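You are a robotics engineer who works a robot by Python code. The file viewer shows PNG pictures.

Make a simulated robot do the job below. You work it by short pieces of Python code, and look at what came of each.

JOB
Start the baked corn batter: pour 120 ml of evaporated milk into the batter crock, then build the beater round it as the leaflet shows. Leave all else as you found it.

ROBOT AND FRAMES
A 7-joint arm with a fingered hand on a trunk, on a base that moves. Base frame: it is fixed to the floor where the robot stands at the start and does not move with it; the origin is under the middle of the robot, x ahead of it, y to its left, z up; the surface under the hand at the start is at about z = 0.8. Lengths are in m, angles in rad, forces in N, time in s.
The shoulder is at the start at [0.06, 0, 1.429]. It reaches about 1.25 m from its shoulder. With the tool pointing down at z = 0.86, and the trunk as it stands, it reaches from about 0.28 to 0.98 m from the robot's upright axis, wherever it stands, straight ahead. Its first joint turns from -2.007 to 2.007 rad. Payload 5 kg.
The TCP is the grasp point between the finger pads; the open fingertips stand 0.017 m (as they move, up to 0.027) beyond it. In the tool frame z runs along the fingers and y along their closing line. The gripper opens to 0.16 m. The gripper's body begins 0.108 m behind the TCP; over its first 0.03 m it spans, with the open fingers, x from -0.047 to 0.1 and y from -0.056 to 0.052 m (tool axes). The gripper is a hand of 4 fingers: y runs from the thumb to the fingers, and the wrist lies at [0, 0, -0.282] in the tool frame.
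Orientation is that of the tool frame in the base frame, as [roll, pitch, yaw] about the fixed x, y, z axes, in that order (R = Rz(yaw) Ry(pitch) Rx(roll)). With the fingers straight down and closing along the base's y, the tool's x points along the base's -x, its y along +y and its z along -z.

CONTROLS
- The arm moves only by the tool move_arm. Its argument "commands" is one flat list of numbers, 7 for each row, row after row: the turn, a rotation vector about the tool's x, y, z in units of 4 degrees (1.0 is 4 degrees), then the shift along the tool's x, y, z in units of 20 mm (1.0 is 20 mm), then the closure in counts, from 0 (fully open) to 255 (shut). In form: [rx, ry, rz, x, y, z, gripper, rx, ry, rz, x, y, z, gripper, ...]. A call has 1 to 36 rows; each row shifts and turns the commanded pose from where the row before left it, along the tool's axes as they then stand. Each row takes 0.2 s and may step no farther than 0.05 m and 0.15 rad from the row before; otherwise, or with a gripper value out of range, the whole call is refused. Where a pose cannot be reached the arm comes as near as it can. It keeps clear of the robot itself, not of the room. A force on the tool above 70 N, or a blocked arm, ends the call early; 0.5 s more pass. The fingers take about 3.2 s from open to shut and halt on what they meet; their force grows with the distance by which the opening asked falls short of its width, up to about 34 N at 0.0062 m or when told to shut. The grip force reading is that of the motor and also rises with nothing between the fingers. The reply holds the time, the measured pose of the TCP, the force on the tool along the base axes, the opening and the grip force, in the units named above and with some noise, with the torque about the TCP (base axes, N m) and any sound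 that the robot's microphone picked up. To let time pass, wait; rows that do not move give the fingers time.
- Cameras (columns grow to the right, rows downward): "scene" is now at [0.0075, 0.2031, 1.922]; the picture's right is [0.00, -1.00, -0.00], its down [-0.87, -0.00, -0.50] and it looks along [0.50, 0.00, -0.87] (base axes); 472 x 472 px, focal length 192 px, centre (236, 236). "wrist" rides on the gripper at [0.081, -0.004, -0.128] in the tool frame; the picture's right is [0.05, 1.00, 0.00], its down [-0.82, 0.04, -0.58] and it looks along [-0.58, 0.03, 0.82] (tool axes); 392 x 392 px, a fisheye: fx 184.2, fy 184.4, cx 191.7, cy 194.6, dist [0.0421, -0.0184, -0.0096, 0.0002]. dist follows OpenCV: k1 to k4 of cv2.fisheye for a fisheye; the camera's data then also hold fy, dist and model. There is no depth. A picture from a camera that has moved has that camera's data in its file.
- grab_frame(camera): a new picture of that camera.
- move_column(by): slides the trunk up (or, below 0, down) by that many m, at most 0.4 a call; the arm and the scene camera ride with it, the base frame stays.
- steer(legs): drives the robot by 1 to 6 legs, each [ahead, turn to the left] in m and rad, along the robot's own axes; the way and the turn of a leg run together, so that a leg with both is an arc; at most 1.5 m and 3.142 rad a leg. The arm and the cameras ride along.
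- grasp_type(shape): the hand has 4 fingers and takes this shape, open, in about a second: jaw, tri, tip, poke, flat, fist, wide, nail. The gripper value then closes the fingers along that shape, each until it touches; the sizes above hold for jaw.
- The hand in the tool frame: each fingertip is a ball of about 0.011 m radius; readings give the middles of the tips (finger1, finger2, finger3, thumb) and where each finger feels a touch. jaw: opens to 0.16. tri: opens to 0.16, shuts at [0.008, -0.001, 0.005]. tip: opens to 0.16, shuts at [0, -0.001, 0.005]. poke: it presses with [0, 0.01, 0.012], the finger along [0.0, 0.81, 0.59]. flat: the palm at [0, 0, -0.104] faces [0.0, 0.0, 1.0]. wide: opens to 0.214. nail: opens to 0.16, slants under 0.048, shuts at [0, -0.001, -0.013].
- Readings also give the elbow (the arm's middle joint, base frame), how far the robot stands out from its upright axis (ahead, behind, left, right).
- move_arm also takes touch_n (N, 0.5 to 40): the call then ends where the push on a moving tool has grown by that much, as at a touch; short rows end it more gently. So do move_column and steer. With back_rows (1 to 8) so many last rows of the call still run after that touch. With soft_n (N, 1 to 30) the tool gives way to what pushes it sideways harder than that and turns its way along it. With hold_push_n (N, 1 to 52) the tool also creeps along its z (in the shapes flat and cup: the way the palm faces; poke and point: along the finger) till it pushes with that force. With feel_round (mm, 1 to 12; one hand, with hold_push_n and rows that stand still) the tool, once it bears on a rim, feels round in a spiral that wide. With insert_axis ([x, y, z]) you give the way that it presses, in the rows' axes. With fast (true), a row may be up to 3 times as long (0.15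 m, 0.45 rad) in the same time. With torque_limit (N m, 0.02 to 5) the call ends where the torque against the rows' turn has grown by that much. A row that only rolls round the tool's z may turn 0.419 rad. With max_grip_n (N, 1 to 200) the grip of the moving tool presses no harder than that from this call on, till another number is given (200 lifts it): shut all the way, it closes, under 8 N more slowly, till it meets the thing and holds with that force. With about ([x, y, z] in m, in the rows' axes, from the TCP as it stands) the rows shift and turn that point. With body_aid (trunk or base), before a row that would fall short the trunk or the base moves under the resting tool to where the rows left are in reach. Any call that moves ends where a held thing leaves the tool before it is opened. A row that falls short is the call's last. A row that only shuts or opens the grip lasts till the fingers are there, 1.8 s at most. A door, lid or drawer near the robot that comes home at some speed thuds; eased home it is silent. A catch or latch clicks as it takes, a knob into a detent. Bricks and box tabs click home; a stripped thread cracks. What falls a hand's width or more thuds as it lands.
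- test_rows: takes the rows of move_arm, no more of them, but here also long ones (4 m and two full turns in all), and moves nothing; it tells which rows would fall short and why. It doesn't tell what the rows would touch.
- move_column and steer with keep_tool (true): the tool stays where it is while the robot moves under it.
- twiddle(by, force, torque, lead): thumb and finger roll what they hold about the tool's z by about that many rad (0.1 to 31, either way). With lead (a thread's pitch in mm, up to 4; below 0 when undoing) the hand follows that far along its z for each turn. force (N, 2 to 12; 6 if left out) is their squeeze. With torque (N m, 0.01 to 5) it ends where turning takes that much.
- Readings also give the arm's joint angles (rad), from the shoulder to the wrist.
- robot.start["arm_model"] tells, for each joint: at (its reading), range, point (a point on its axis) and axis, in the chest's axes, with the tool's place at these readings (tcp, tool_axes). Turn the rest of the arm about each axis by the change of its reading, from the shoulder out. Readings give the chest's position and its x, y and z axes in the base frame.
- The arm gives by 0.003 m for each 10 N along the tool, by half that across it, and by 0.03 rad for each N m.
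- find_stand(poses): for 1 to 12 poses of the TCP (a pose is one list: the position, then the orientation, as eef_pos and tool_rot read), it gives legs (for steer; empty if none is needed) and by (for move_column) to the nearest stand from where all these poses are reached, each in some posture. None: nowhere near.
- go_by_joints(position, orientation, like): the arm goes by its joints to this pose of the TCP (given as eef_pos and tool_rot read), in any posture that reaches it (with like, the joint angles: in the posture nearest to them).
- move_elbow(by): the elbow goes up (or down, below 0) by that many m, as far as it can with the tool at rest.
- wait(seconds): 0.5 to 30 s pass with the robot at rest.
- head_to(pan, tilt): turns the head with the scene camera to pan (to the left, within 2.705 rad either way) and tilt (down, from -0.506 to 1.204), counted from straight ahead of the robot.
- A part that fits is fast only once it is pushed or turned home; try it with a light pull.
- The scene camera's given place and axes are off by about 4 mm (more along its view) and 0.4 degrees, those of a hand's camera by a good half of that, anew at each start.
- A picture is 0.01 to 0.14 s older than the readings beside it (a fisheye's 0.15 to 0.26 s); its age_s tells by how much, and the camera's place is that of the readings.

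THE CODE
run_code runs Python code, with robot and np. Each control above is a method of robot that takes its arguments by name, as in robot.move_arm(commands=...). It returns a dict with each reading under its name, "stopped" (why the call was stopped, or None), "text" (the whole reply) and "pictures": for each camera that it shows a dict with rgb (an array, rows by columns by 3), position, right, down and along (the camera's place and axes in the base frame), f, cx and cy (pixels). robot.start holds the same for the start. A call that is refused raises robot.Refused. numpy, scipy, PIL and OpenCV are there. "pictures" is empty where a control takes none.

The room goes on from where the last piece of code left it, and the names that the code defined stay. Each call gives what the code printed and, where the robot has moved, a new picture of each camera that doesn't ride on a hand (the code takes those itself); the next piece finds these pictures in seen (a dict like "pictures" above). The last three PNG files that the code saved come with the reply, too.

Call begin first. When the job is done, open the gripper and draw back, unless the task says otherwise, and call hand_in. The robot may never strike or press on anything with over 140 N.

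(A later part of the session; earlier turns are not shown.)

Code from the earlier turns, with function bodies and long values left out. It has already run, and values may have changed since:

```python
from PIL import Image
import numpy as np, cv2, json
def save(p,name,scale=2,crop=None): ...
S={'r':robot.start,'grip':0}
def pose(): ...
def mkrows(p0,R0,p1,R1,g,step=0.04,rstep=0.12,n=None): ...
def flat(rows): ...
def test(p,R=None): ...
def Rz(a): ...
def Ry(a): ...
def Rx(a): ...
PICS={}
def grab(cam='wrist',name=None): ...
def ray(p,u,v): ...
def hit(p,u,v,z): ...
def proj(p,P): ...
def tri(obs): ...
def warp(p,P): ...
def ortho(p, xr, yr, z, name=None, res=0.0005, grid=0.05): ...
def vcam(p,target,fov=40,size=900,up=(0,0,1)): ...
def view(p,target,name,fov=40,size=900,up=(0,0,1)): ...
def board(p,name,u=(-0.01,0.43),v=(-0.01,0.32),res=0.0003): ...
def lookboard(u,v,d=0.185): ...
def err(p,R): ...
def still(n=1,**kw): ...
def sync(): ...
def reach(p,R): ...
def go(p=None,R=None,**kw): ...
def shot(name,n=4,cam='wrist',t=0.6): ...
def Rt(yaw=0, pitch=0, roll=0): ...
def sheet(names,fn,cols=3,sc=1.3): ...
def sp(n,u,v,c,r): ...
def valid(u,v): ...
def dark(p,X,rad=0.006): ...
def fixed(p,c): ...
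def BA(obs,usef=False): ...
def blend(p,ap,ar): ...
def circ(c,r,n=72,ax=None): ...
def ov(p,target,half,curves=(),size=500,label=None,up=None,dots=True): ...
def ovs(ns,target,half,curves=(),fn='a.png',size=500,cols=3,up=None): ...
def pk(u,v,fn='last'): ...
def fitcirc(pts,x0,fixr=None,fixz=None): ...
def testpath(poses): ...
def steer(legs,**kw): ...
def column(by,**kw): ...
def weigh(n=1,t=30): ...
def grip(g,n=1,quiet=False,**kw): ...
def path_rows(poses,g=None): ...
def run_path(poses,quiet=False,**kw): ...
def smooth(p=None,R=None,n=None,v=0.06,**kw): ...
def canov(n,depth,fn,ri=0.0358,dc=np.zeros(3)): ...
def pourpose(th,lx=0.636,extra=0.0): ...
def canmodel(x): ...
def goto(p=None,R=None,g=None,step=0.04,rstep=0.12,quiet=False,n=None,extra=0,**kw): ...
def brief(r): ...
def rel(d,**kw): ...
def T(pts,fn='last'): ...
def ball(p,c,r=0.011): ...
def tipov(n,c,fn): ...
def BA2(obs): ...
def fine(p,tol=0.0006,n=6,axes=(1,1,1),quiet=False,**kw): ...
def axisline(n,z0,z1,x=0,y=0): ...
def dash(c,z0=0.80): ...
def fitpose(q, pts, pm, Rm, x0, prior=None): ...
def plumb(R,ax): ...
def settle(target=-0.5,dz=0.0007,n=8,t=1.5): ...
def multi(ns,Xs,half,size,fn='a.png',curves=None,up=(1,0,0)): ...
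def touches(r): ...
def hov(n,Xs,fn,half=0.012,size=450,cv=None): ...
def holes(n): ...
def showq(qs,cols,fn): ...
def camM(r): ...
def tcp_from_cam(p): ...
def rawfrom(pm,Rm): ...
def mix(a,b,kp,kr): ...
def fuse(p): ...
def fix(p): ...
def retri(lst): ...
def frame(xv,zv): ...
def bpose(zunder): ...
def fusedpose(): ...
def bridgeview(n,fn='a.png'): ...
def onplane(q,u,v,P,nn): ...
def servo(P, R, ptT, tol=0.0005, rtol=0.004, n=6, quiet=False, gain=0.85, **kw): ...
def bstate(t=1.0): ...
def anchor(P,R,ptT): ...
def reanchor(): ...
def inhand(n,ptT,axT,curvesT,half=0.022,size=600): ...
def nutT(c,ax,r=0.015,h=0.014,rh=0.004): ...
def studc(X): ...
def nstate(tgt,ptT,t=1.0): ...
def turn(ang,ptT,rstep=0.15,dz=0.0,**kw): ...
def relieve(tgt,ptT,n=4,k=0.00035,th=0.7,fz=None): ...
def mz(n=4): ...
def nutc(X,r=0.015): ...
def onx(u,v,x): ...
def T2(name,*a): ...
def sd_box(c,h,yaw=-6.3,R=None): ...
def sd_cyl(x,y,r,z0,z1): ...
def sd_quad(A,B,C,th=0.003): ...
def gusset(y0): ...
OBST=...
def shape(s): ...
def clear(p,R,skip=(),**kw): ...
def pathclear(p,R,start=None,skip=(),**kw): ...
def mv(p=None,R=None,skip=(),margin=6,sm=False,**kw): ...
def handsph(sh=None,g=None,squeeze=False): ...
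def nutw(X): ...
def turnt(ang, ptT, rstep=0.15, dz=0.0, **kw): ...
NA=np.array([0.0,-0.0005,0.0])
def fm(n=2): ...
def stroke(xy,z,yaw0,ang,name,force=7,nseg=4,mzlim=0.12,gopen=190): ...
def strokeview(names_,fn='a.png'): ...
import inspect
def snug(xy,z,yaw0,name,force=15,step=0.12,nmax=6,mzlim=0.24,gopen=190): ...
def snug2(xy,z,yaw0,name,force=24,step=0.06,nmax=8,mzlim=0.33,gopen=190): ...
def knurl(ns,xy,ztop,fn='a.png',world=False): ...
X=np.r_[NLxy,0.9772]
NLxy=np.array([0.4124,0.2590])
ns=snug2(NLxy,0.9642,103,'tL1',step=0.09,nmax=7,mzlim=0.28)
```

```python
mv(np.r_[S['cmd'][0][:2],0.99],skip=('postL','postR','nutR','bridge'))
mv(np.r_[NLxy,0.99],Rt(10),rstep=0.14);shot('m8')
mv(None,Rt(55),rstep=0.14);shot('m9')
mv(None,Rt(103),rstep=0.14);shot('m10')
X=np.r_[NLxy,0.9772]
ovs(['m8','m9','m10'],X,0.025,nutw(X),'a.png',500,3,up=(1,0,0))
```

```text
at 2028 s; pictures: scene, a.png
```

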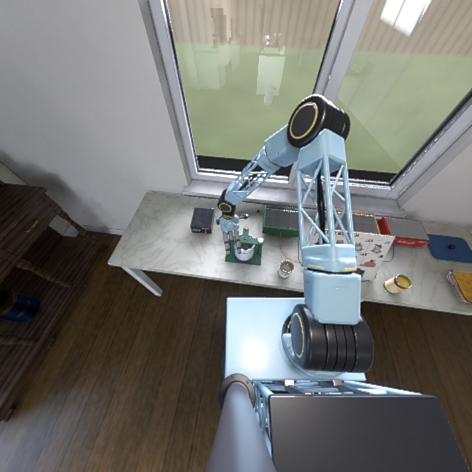

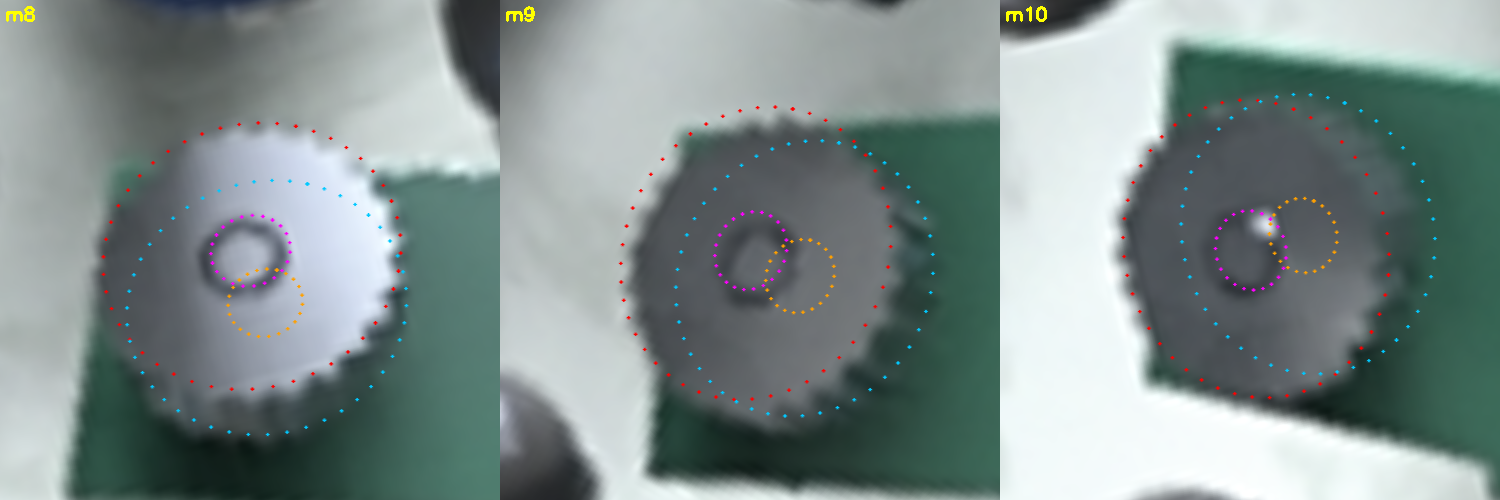

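```python
src=inspect.getsource(snug2).replace("        if np.abs(F[:2]).max()>2: rel(np.r_[np.clip(F[:2]*0.00015,-0.001,0.001),0],quiet=True)\n","").replace('def snug2','def snug3')
exec(src)
NLxy=np.array([0.4119,0.2597])
ns=snug3(NLxy,0.9644,100,'tL2',step=0.08,nmax=6,mzlim=0.28)
knurl(ns,NLxy,0.9772)
```

```text
tL2 e [ 0.2 -0.6  0.1] F [-3.2  1.7 -0.7] Mz -0.205 0.0311 23.6 ['touch: [-, [0.0061, 0.0226, -0.0013], -, [-0.0005, -0.0156, -0.0139]]']
    [0.409, 0.2588, 0.9635] -1.472 F [-2.8  0.  -0.2] M [-0.04  0.19 -0.06] 0.0306 23.8 ['touch: [-, [0.0062, 0.021, -0.0022], -, [-0.0016, -0.0163, -0.0139]]']
    [0.4124, 0.2598, 0.9628] -1.55 F [0.1 2.7 0.7] M [-0.04  0.03  0.04] 0.0252 24.4 ['touch: [-, [0.0001, 0.0145, -0.0141], -, [-0.0004, -0.015, -0.0148]]']
    [0.4124, 0.2594, 0.9629] -1.63 F [-0.2  1.9  0.6] M [-0.03  0.02  0.18] 0.025 24.0 ['touch: [-, [0.0005, 0.0148, -0.0136], -, [-0.0005, -0.013, -0.0152]]']
    [0.4111, 0.2592, 0.9633] -1.706 F [-0.2  0.1  0.6] M [-0.02  0.01  0.21] 0.025 24.2 ['touch: [-, [0.0007, 0.0155, -0.0131], -, [0.0009, -0.0141, -0.0145]]']
    [0.4111, 0.2594, 0.9635] -1.783 F [-0.1 -0.8  0.1] M [0.   0.02 0.22] 0.0247 24.1 ['touch: [-, [0.0002, 0.0156, -0.0141], -, [0.0015, -0.015, -0.0144]]']
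    [0.4111, 0.2595, 0.9637] -1.864 F [-0.4 -0.6 -0.2] M [0.02 0.03 0.25] 0.0246 23.9 ['touch: [-, [-0.0005, 0.0147, -0.0141], -, [0.0011, -0.0148, -0.0138]]']
at 2074 s; pictures: scene, a.png
```

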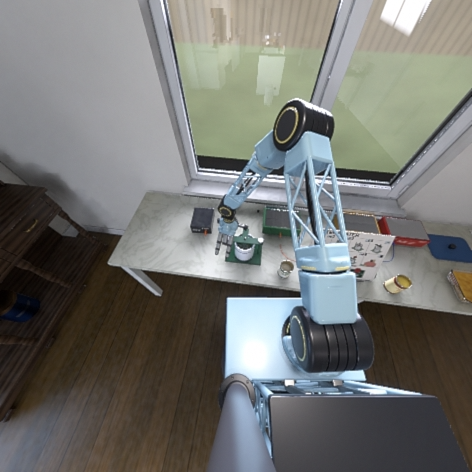

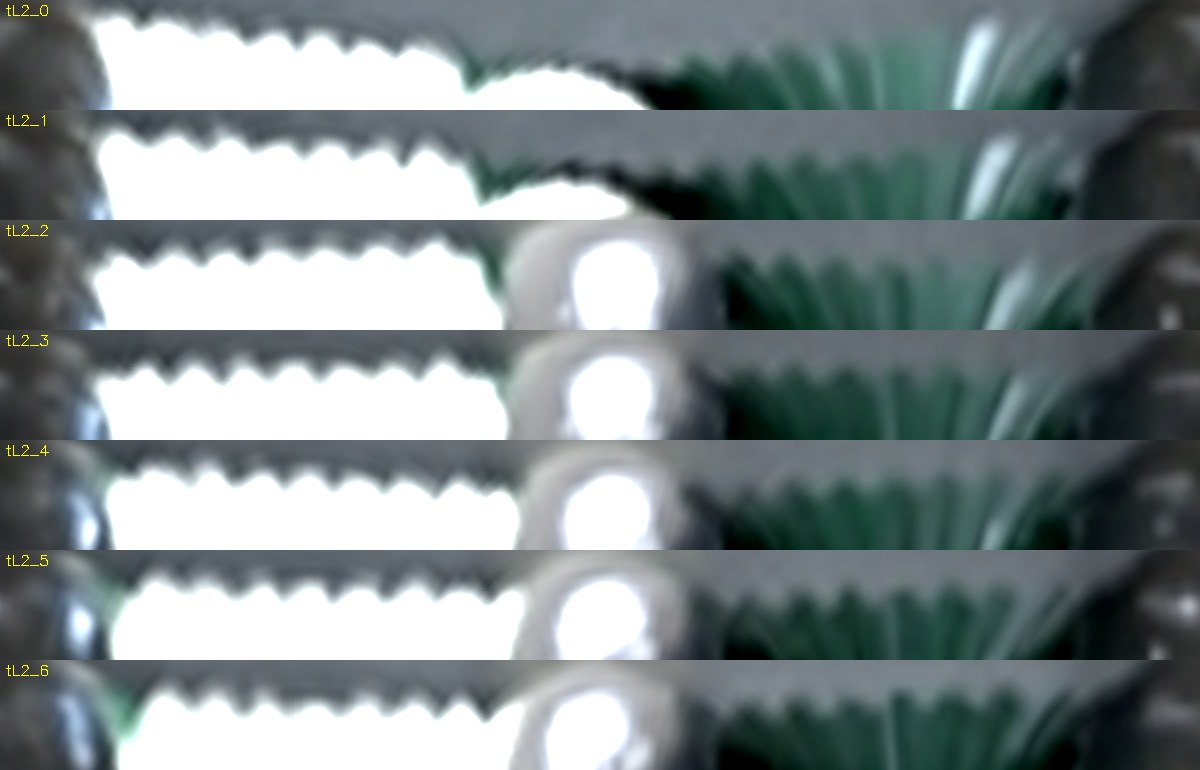

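```python
NLxy=np.array([0.4117,0.2596])
ns=snug3(NLxy,0.9654,94,'tL3',step=0.07,nmax=6,mzlim=0.29)
knurl(ns,NLxy,0.9772)
```

```text
tL3 e [-0.6  0.  -0.1] F [ 0.5 -1.3  0.1] Mz 0.035 0.0232 24.5 ['touch: [-, [-0.0013, 0.0147, -0.0123], -, [-0.0009, -0.0143, -0.0135]]']
    [0.4103, 0.2598, 0.9646] -1.567 F [-0.1 -3.4  0.3] M [0.04 0.02 0.05] 0.0232 24.1 ['touch: [-, [0.0016, 0.0152, -0.0114], -, [-0.0012, -0.0152, -0.0142]]']
    [0.4111, 0.2598, 0.9637] -1.641 F [ 0.1 -1.8  0.5] M [0.02 0.   0.04] 0.0232 23.3 ['touch: [-, [0.0013, 0.0139, -0.0119], -, [-0.0014, -0.0157, -0.0137]]']
    [0.4107, 0.2591, 0.9655] -1.709 F [-0.6  1.  -0.1] M [-0.02  0.04  0.13] 0.0223 23.7 ['touch: [-, [-0.0003, 0.0139, -0.0122], -, [-0.0016, -0.0152, -0.0135]]']
    [0.4109, 0.2593, 0.9657] -1.775 F [ 0.   0.1 -0.1] M [0.02 0.04 0.16] 0.0222 23.6 ['touch: [-, [0.0002, 0.0146, -0.0126], -, [0.0005, -0.0149, -0.0144]]']
    [0.4107, 0.2595, 0.9654] -1.838 F [ 2.8  0.1 -0. ] M [-0.01  0.07  0.24] 0.0225 24.2 ['touch: [-, [0.0004, 0.0139, -0.0116], -, [-0.0001, -0.0144, -0.0143]]']
    [0.4105, 0.2588, 0.9659] -1.906 F [ 2.3  1.6 -0.2] M [-0.    0.04  0.28] 0.0225 23.6 ['touch: [-, [-0.0005, 0.0142, -0.0122], -, [0.0006, -0.0147, -0.0142]]']
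at 2108 s; pictures: scene, a.png
```

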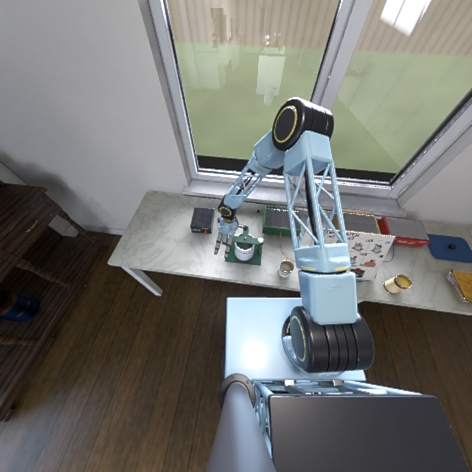

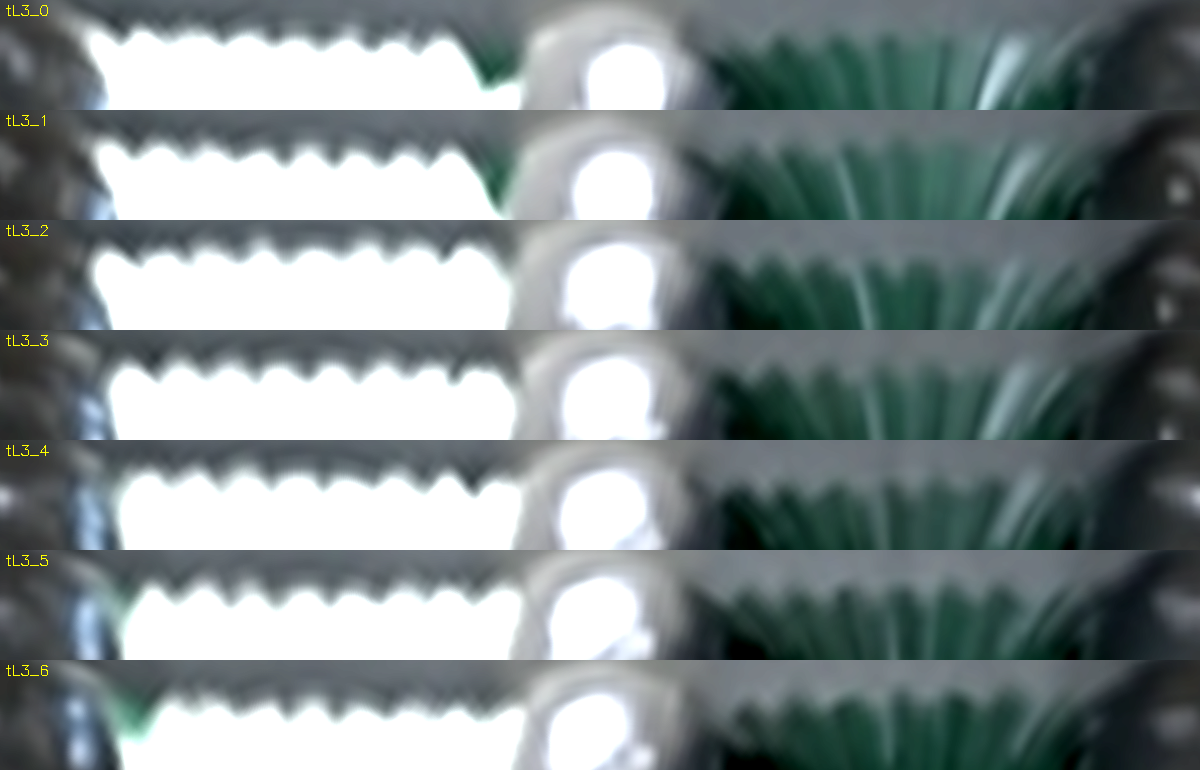

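```python
mv(np.r_[S['cmd'][0][:2],1.02],skip=('postL','postR','nutR','bridge'))
OBST['nutL']=sd_cyl(0.4118,0.2593,0.015,0.965,0.979)
grip(100,3,quiet=True)
SH=np.array([0.4027,0.1698]);PN=np.array([0.466,0.1635])
c=(SH+PN)/2
for i,yaw in enumerate([85,-5,-95,-185]):
    R=Rt(yaw)
    mv(np.r_[c-0.02*R[:2,0],1.025],R,rstep=0.14);shot(f'k{i}',6)
multi([f'k{i}' for i in range(4)],[np.r_[SH,0.977],np.r_[PN,0.98]],0.02,380,'a.png',up=(0,0,1))
sheet([f'k{i}' for i in range(4)],'b.png',2,1.6)
```

```text
at 2122 s; pictures: scene, a.png, b.png
```

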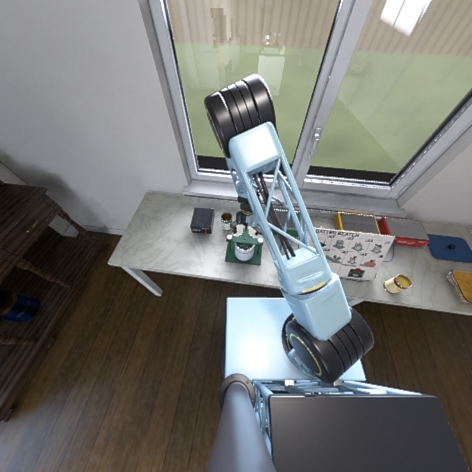

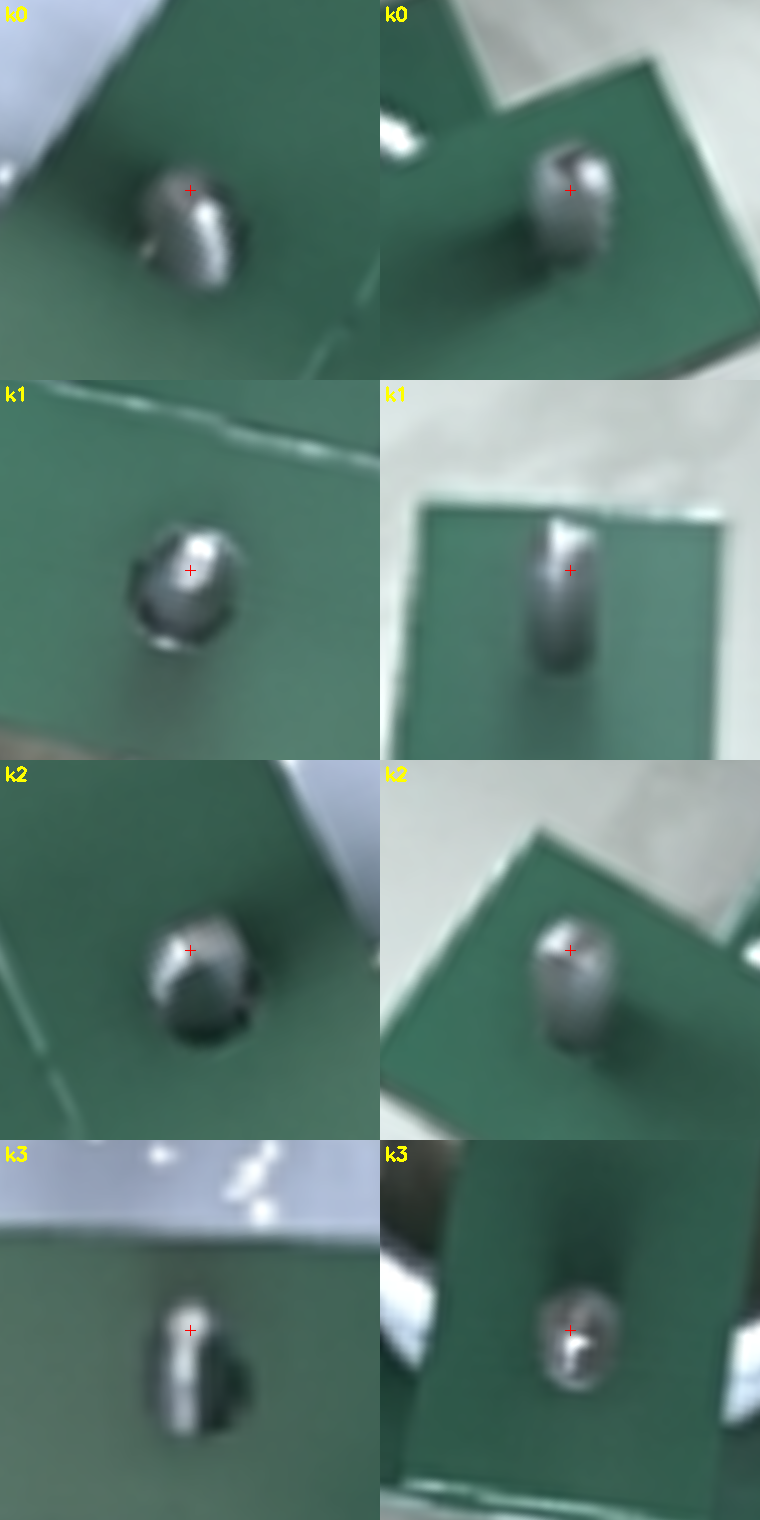

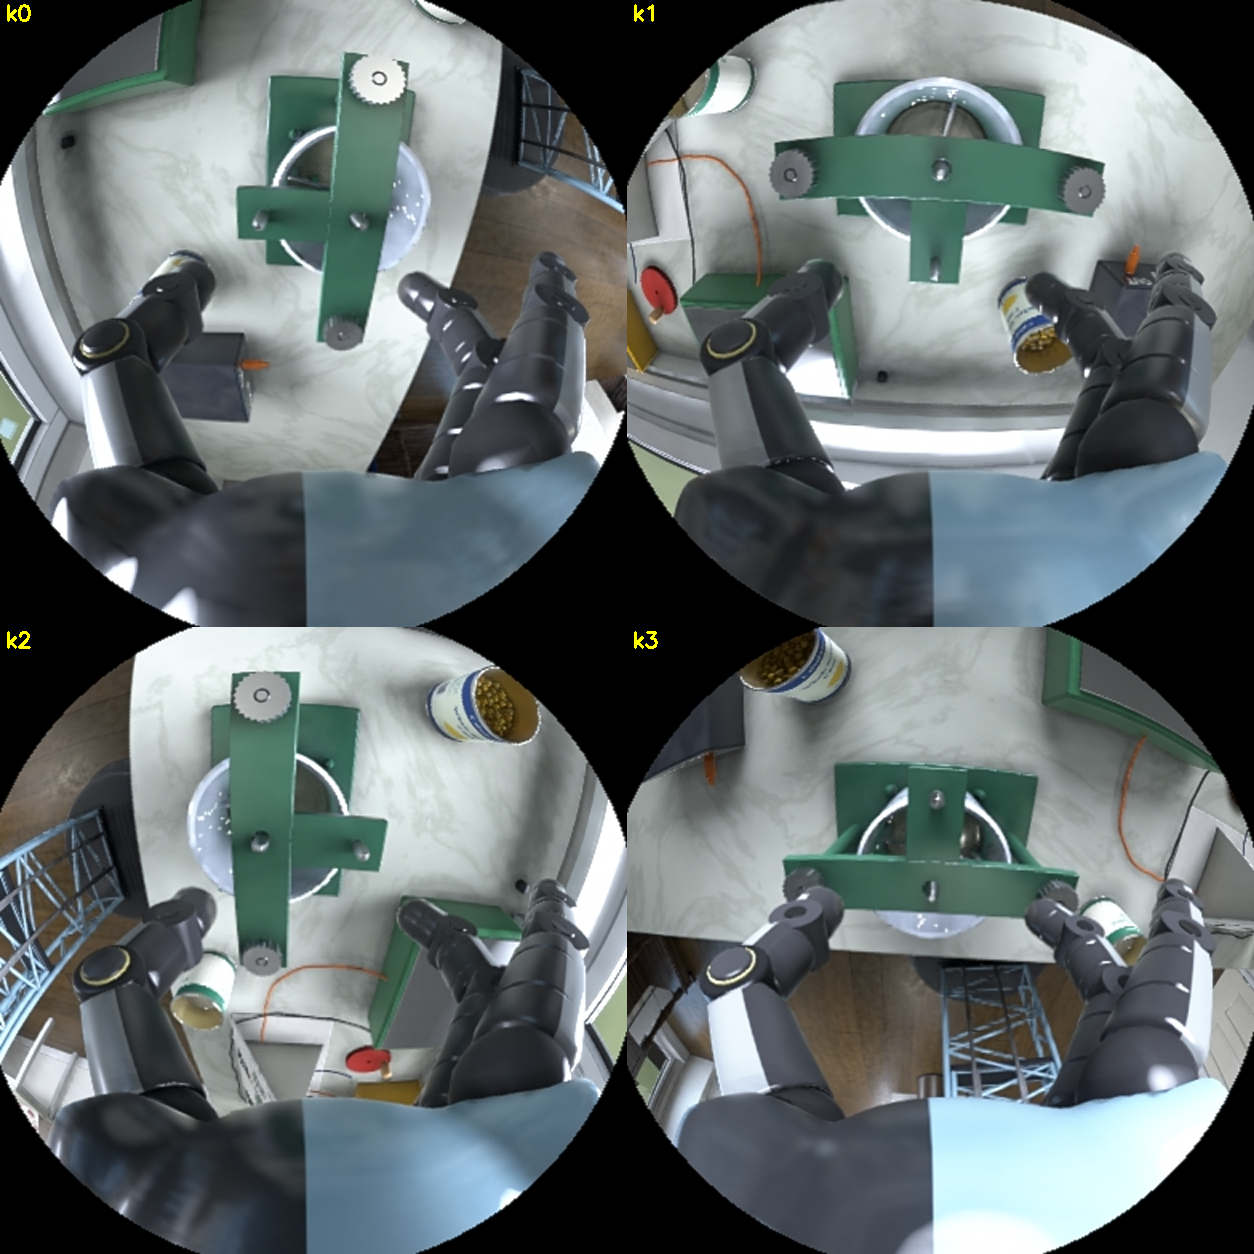

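```python
sheet(['L0','L1','L2','L3','L4','c1'],'a.png',3,1.3)
save(PICS['L3'],'b.png',3.3)
save(PICS['L4'],'c.png',3.3)
```

```text
at 2122 s; pictures: a.png, b.png, c.png
```

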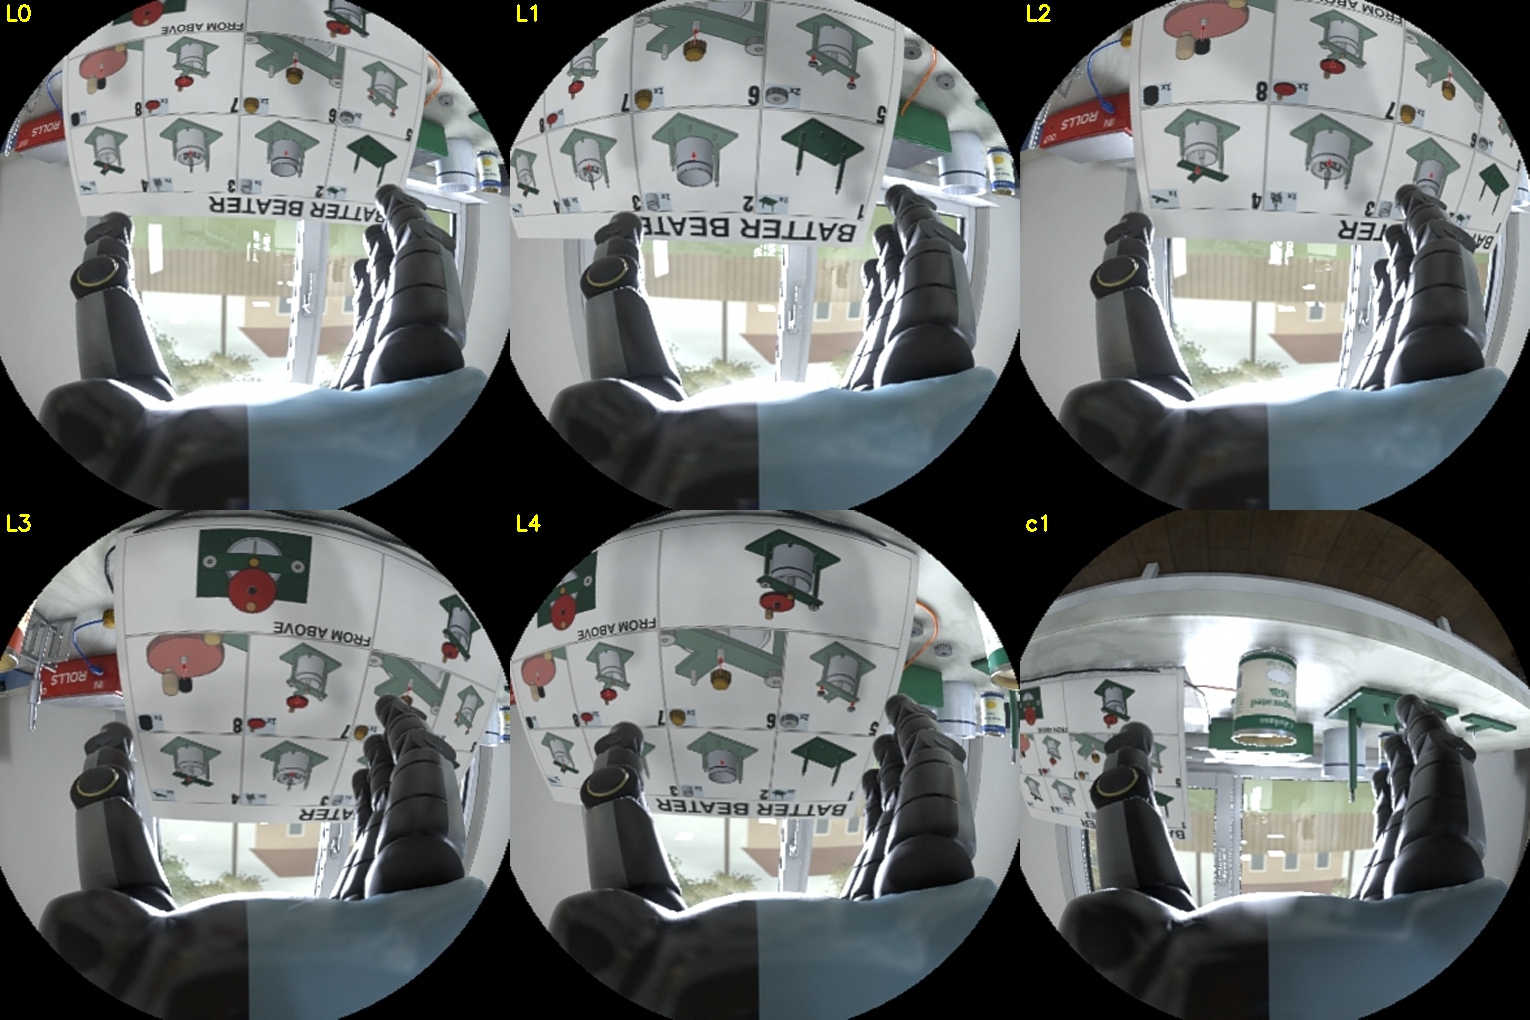

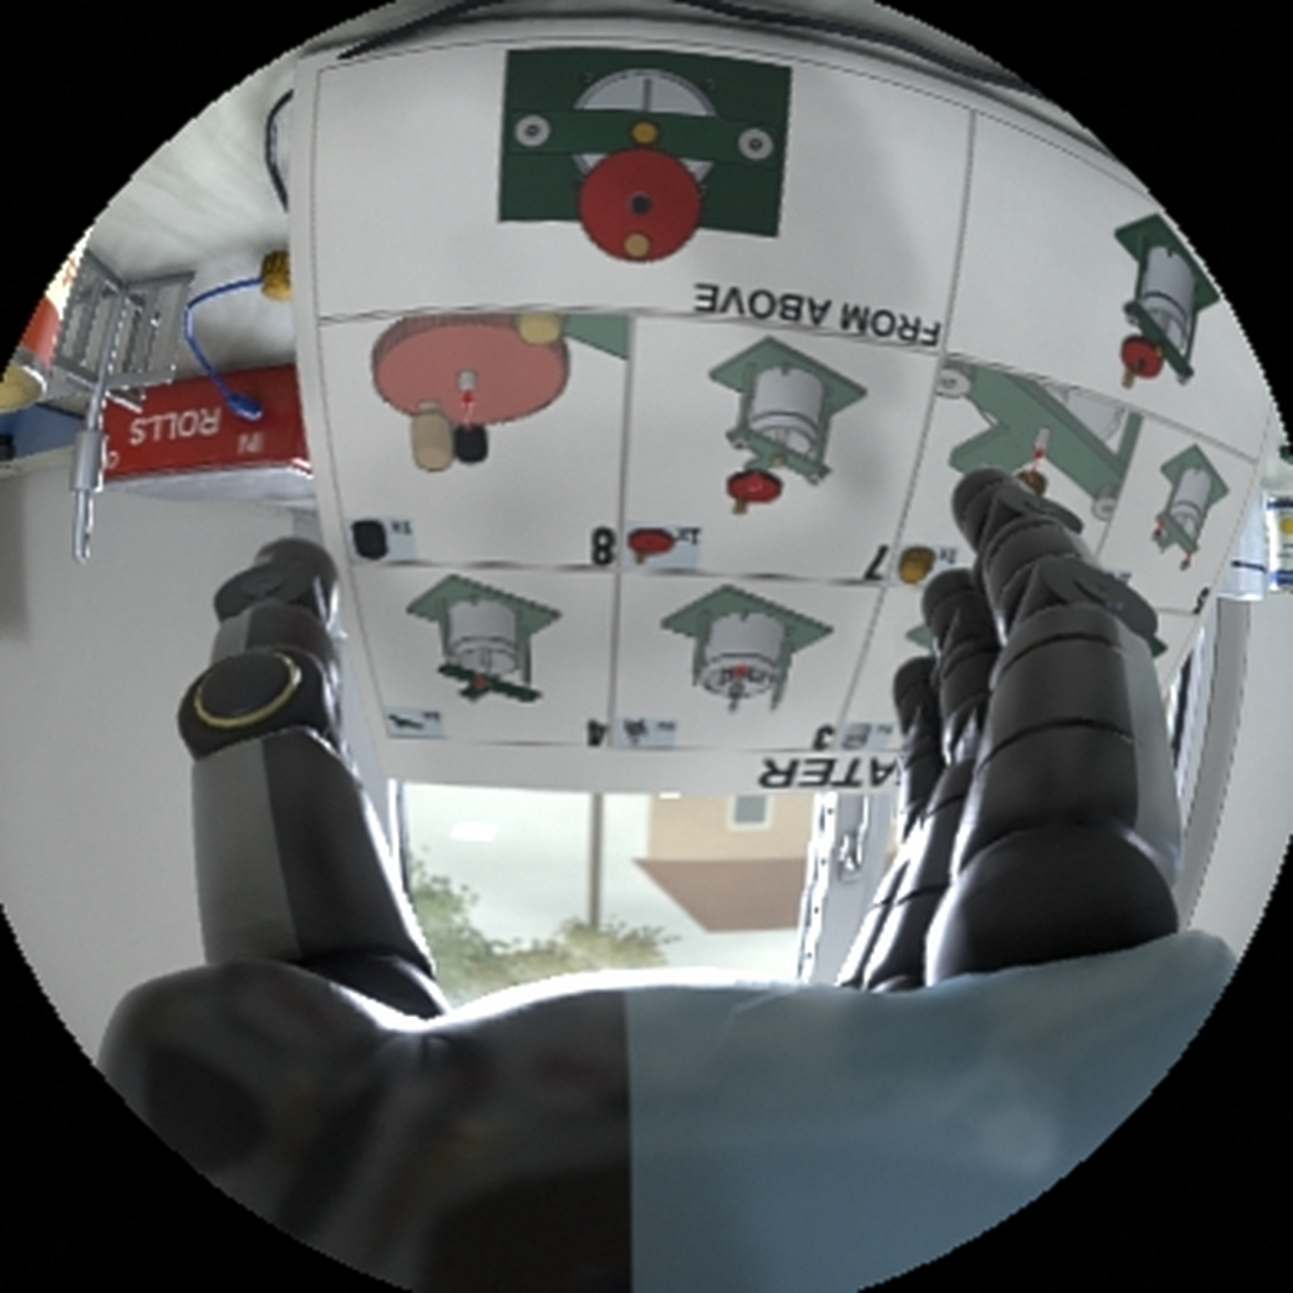

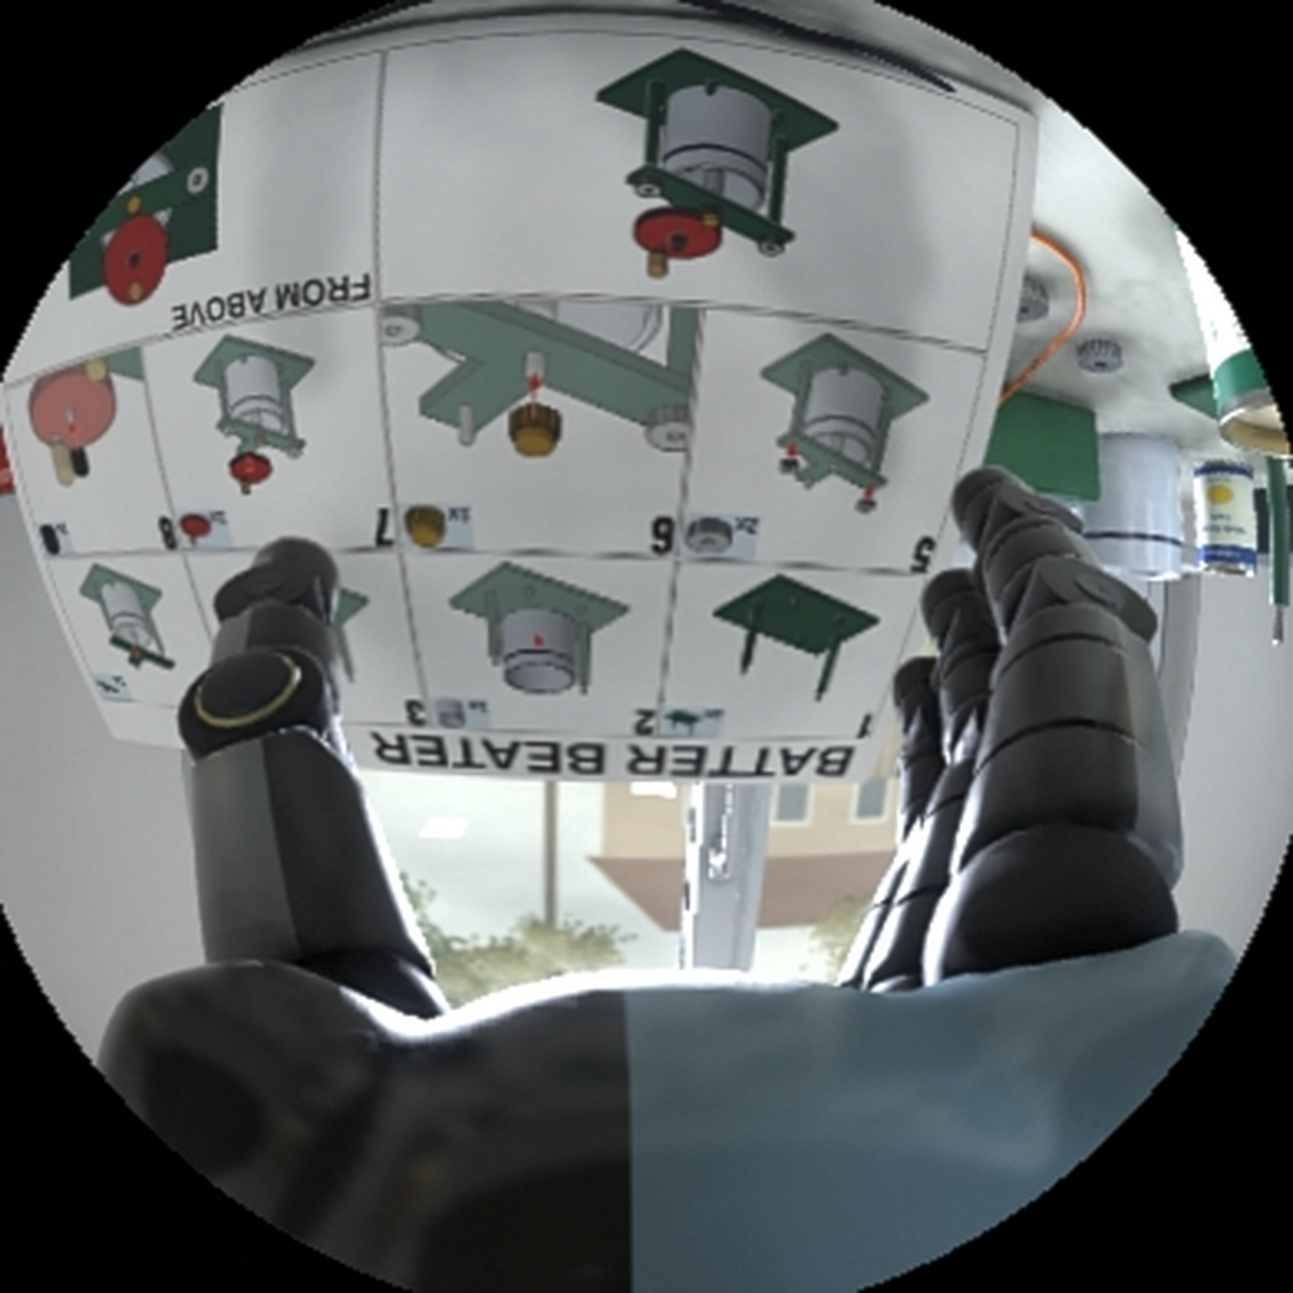

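```python
mv(np.r_[0.41,0.12,1.04],Rt(-95),rstep=0.14)
grip(0,5,quiet=True)
for p_,R_ in [([0.396,0.088,0.94],Rt(-95)),([0.397,0.105,0.945],Rt(-95)),([0.394,0.06,0.93],Rt(-95,-15))]:
    print(clear(np.array(p_),R_)[:4])
```

```text
[(27, 'barm', 'idle'), (30, 'nutR', 'thumb'), (32, 'bridge', 'thumb'), (38, 'pin', 'idle')]
[(17, 'barm', 'idle'), (25, 'pin', 'idle'), (34, 'crock', 'thumb'), (35, 'bridge', 'thumb')]
[(29, 'bridge', 'thumb'), (34, 'nutR', 'thumb'), (50, 'postR', 'thumb'), (56, 'green', 'idle')]
at 2128 s; pictures: scene
```

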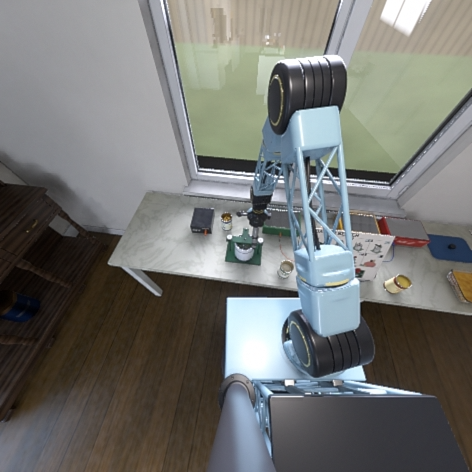

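```python
mv([0.396,0.088,1.02],Rt(-95));mv([0.396,0.088,0.935],step=0.02);shot('k4',10)
mv([0.397,0.106,0.94],step=0.02);shot('k5',10)
mv([0.394,0.05,0.93],step=0.02);shot('k6',10)
mv([0.394,0.05,1.04])
ovs(['k4','k5','k6'],np.r_[SH,0.975],0.014,[],'a.png',500,3,up=(1,0,0))
sheet(['k4','k5','k6'],'b.png',3,1.3)
```

```text
at 2134 s; pictures: scene, a.png, b.png
```

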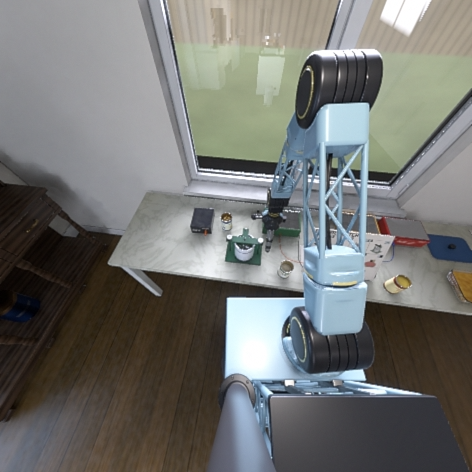

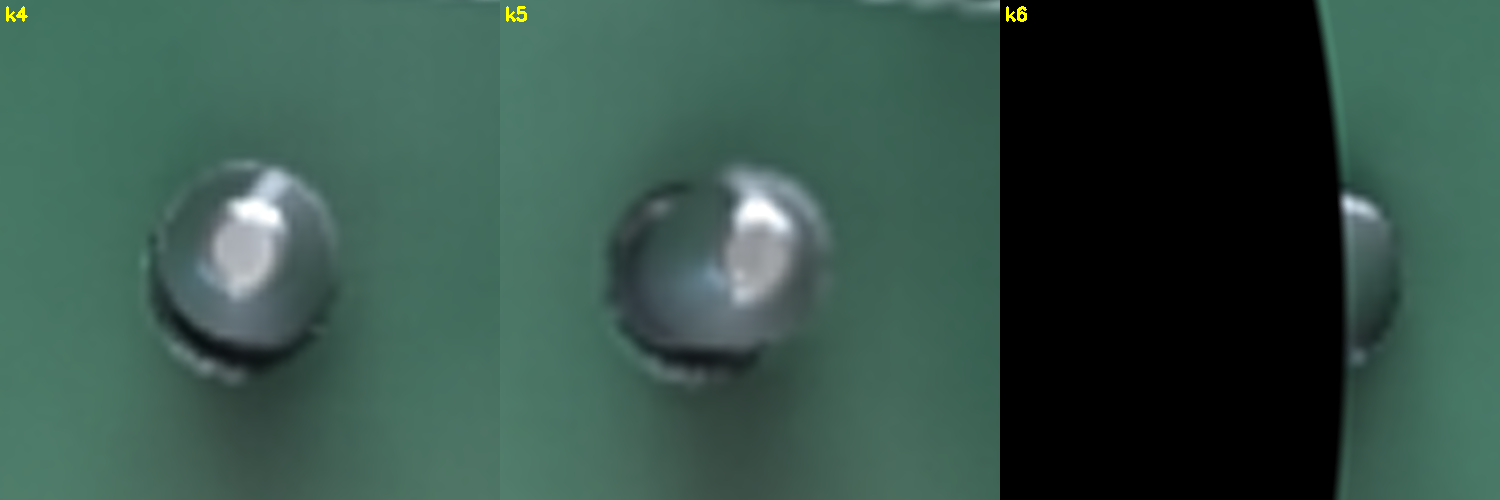

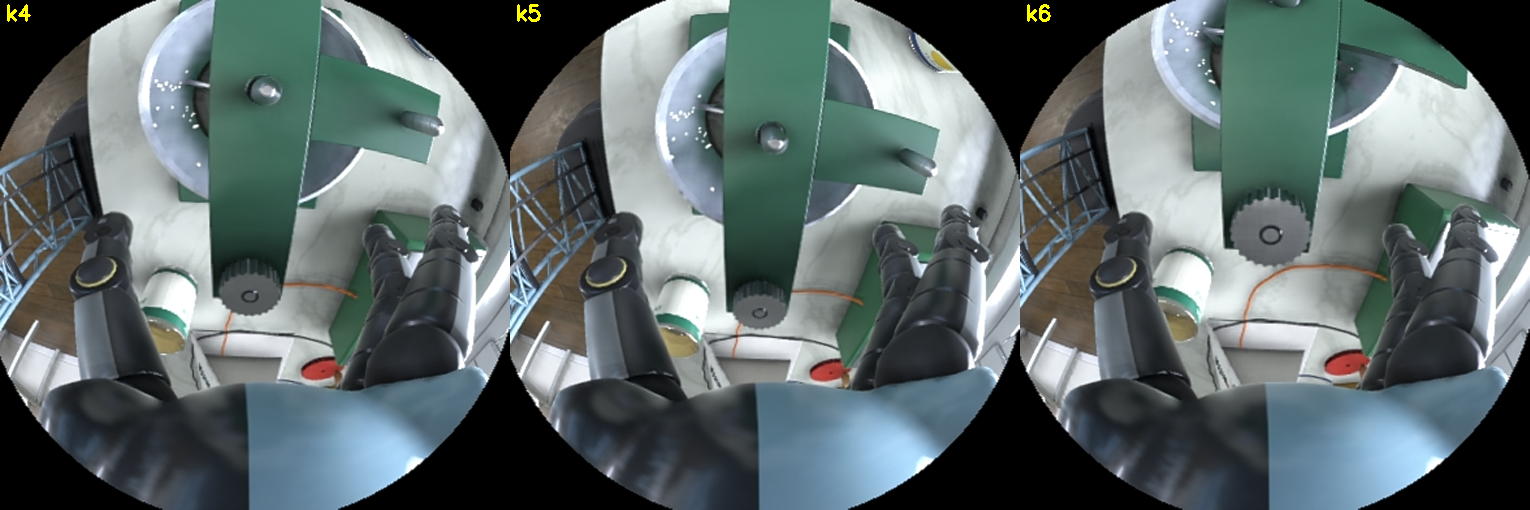

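```python
PI_=np.array([0.3646,-0.688])
for yaw in range(-280,160,15):
    print(yaw,clear(np.r_[PI_,0.803],Rt(yaw),sh='nail',g=185,squeeze=True)[:2], clear(np.r_[PI_,0.82],Rt(yaw),sh='tip',g=185,squeeze=True)[:1])
```

```text
-280 [(-11, 'cream', 'idle'), (19, 'leaflet', 'wrist')] [(-11, 'cream', 'idle')]
-265 [(-3, 'cream', 'idle'), (19, 'leaflet', 'wrist')] [(-3, 'cream', 'idle')]
-250 [(-9, 'cream', 'idle'), (19, 'leaflet', 'wrist')] [(-9, 'cream', 'idle')]
-235 [(12, 'cream', 'idle'), (19, 'leaflet', 'wrist')] [(12, 'cream', 'idle')]
-220 [(19, 'leaflet', 'wrist'), (42, 'cream', 'idle')] [(21, 'leaflet', 'wrist')]
-205 [(19, 'leaflet', 'wrist'), (65, 'cream', 'idle')] [(21, 'leaflet', 'wrist')]
-190 [(19, 'leaflet', 'wrist'), (67, 'gus2', 'thumb')] [(21, 'leaflet', 'wrist')]
-175 [(19, 'leaflet', 'wrist'), (68, 'gus2', 'thumb')] [(21, 'leaflet', 'wrist')]
-160 [(19, 'leaflet', 'wrist'), (49, 'red', 'idle')] [(21, 'leaflet', 'wrist')]
-145 [(19, 'leaflet', 'wrist'), (27, 'red', 'idle')] [(21, 'leaflet', 'wrist')]
-130 [(13, 'red', 'idle'), (19, 'leaflet', 'wrist')] [(13, 'red', 'idle')]
-115 [(12, 'yellow', 'idle'), (19, 'leaflet', 'wrist')] [(12, 'yellow', 'idle')]
-100 [(13, 'yellow', 'idle'), (14, 'red', 'idle')] [(8, 'leaflet', 'cam')]
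-85 [(6, 'leaflet', 'cam'), (12, 'yellow', 'idle')] [(-1, 'leaflet', 'cam')]
-70 [(-2, 'leaflet', 'cam'), (15, 'yellow', 'idle')] [(-10, 'leaflet', 'cam')]
-55 [(-5, 'leaflet', 'cam'), (26, 'yellow', 'idle')] [(-8, 'leaflet', 'cam')]
-40 [(8, 'leaflet', 'cam'), (23, 'gus2', 'idle')] [(8, 'leaflet', 'cam')]
-25 [(16, 'gus2', 'idle'), (19, 'leaflet', 'wrist')] [(16, 'gus2', 'idle')]
-10 [(18, 'gus2', 'idle'), (19, 'leaflet', 'wrist')] [(18, 'gus2', 'idle')]
5 [(16, 'gus2', 'idle'), (19, 'leaflet', 'wrist')] [(16, 'gus2', 'idle')]
20 [(19, 'gus2', 'idle'), (19, 'leaflet', 'wrist')] [(19, 'gus2', 'idle')]
35 [(17, 'leaflet', 'idle'), (30, 'gus2', 'idle')] [(8, 'leaflet', 'idle')]
50 [(19, 'leaflet', 'wrist'), (31, 'cream', 'idle')] [(18, 'leaflet', 'idle')]
65 [(2, 'cream', 'idle'), (15, 'leaflet', 'idle')] [(2, 'cream', 'idle')]
80 [(-11, 'cream', 'idle'), (19, 'leaflet', 'wrist')] [(-11, 'cream', 'idle')]
95 [(-3, 'cream', 'idle'), (19, 'leaflet', 'wrist')] [(-3, 'cream', 'idle')]
110 [(-9, 'cream', 'idle'), (19, 'leaflet', 'wrist')] [(-9, 'cream', 'idle')]
125 [(12, 'cream', 'idle'), (19, 'leaflet', 'wrist')] [(12, 'cream', 'idle')]
140 [(19, 'leaflet', 'wrist'), (42, 'cream', 'idle')] [(21, 'leaflet', 'wrist')]
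155 [(19, 'leaflet', 'wrist'), (65, 'cream', 'idle')] [(21, 'leaflet', 'wrist')]
at 2134 s; pictures: none, as the robot has not moved
```

```python
grip(170,6,quiet=True)
mv([0.36,0.0,1.16],Rt(-130))
mv([0.30,-0.40,1.18],Rt(-185))
mv([0.33,-0.74,1.12],Rt(-185))
mv([0.33,-0.72,0.92],Rt(-185));shot('q0',8)
print(S['r']['text'])
sheet(['q0'],'b.png',1,2.5)
ovs(['q0'],np.r_[PI_,0.812],0.03,[np.r_[PI_,0.82]],'a.png',700,1,up=(1,0,0))
```

```text
time: 2146.9
eef_pos: [0.3317, -0.7182, 0.9173]
tool_rot: [-3.138, -0.002, -0.084]
wrist_force: [0.5, 0.0, -1.3]
mean force: [0.01, 0.0, 0.22]
moment: [-0.01, 0.0, 0.02]
gripper_width: 0.0522
gripper_force: 0.1
shape: nail
fingertips: [[0.0297, 0.1258, -0.015], [-0.0002, 0.037, -0.0082], [-0.0299, 0.1227, -0.0135], [0.0, -0.0387, -0.0096]]
joint angles: [0.864, 1.388, -0.346, 0.977, 0.466, 0.848, 0.428]
elbow: [0.189, -0.379, 1.4763]
trunk travel left (down, up): [-0.781, 0.209]
robot x, y, heading: [-0.1978, 0.0016, 0.029]
stands out: [0.615, 0.31, 0.35, 0.875]
chest position: [-0.1938, 0.0001, 1.4261]
chest axes: [[0.9997, 0.024, -0.0001], [-0.024, 0.9997, 0.0003], [0.0001, -0.0003, 1.0]]
head pan, tilt: [0.002, 1.0]
at 2147 s; pictures: scene, b.png, a.png
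```

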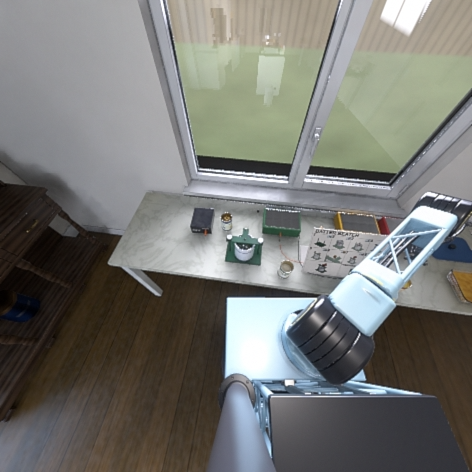

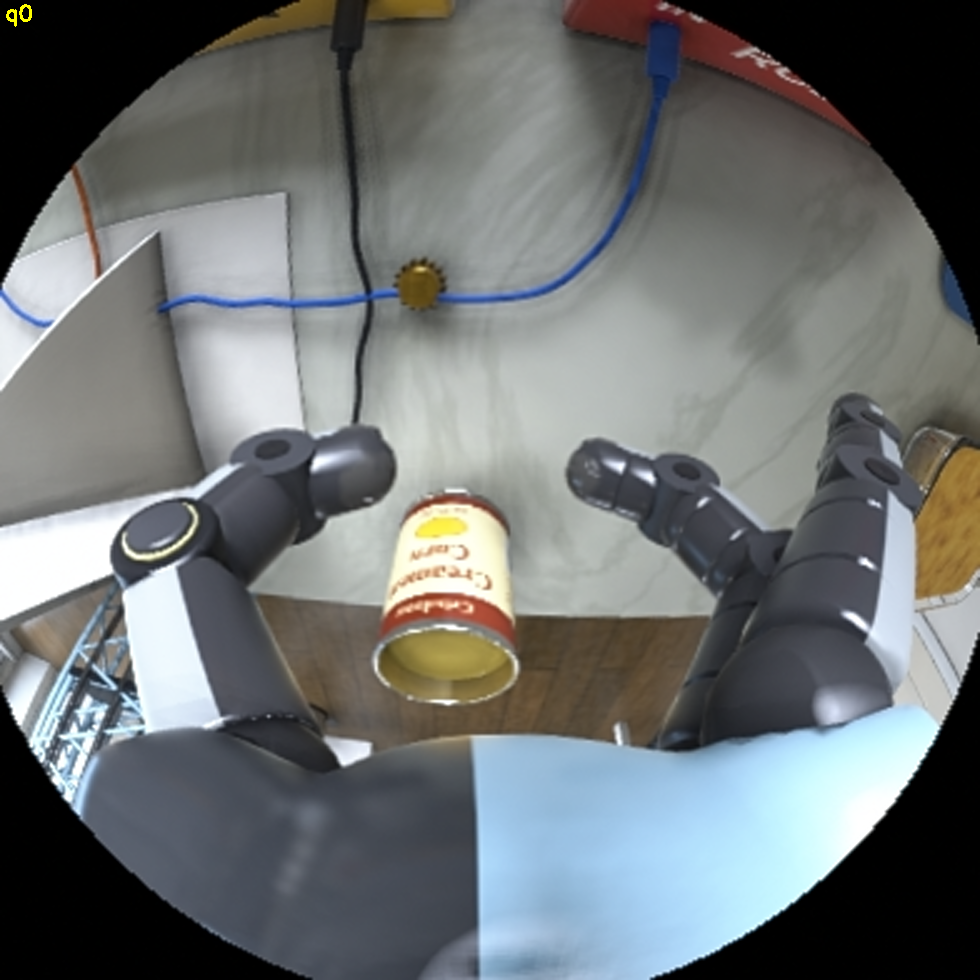

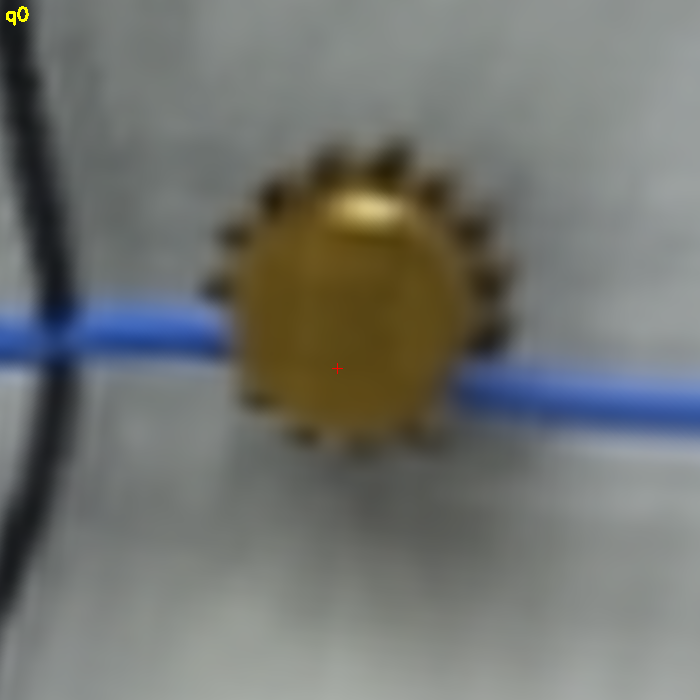

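```python
PI_=np.array([0.367,-0.690])
mv([0.315,-0.695,0.90],Rt(-185));mv([0.315,-0.695,0.826],step=0.02);shot('q1',10)
mv([0.35,-0.72,0.86],Rt(-185));mv([0.40,-0.72,0.828],step=0.02);shot('q2',10)
mv([0.38,-0.73,0.87],Rt(-185))
mv([0.385,-0.735,0.87],Rt(-225));mv([0.385,-0.735,0.83],step=0.02);shot('q3',10)
mv([0.37,-0.72,0.87]);mv([0.345,-0.72,0.87],Rt(-150));mv([0.345,-0.72,0.83],step=0.02);shot('q4',10)
mv([0.345,-0.72,0.88]);mv([0.36,-0.71,0.88],Rt(-185))
ovs(['q1','q2','q3','q4'],np.r_[PI_,0.812],0.022,[],'a.png',600,2,up=(1,0,0))
```

```text
Traceback (most recent call last):
  File "code135", line 2, in <module>
    mv([0.315,-0.695,0.90],Rt(-185));mv([0.315,-0.695,0.826],step=0.02);shot('q1',10)
    ~~^^^^^^^^^^^^^^^^^^^^^^^^^^^^^^
  File "code98", line 66, in mv
    if c[0][0]<margin: raise RuntimeError(f'clearance {c}')
                       ^^^^^^^^^^^^^^^^^^^^^^^^^^^^^^^^^^^^
RuntimeError: clearance [(-5, 'leaflet', 'thumb', 1.0), (69, 'cream', 'finger', 1.0), (77, 'gus2', 'thumb', 1.0)]
at 2147 s; pictures: none, as the robot has not moved
```

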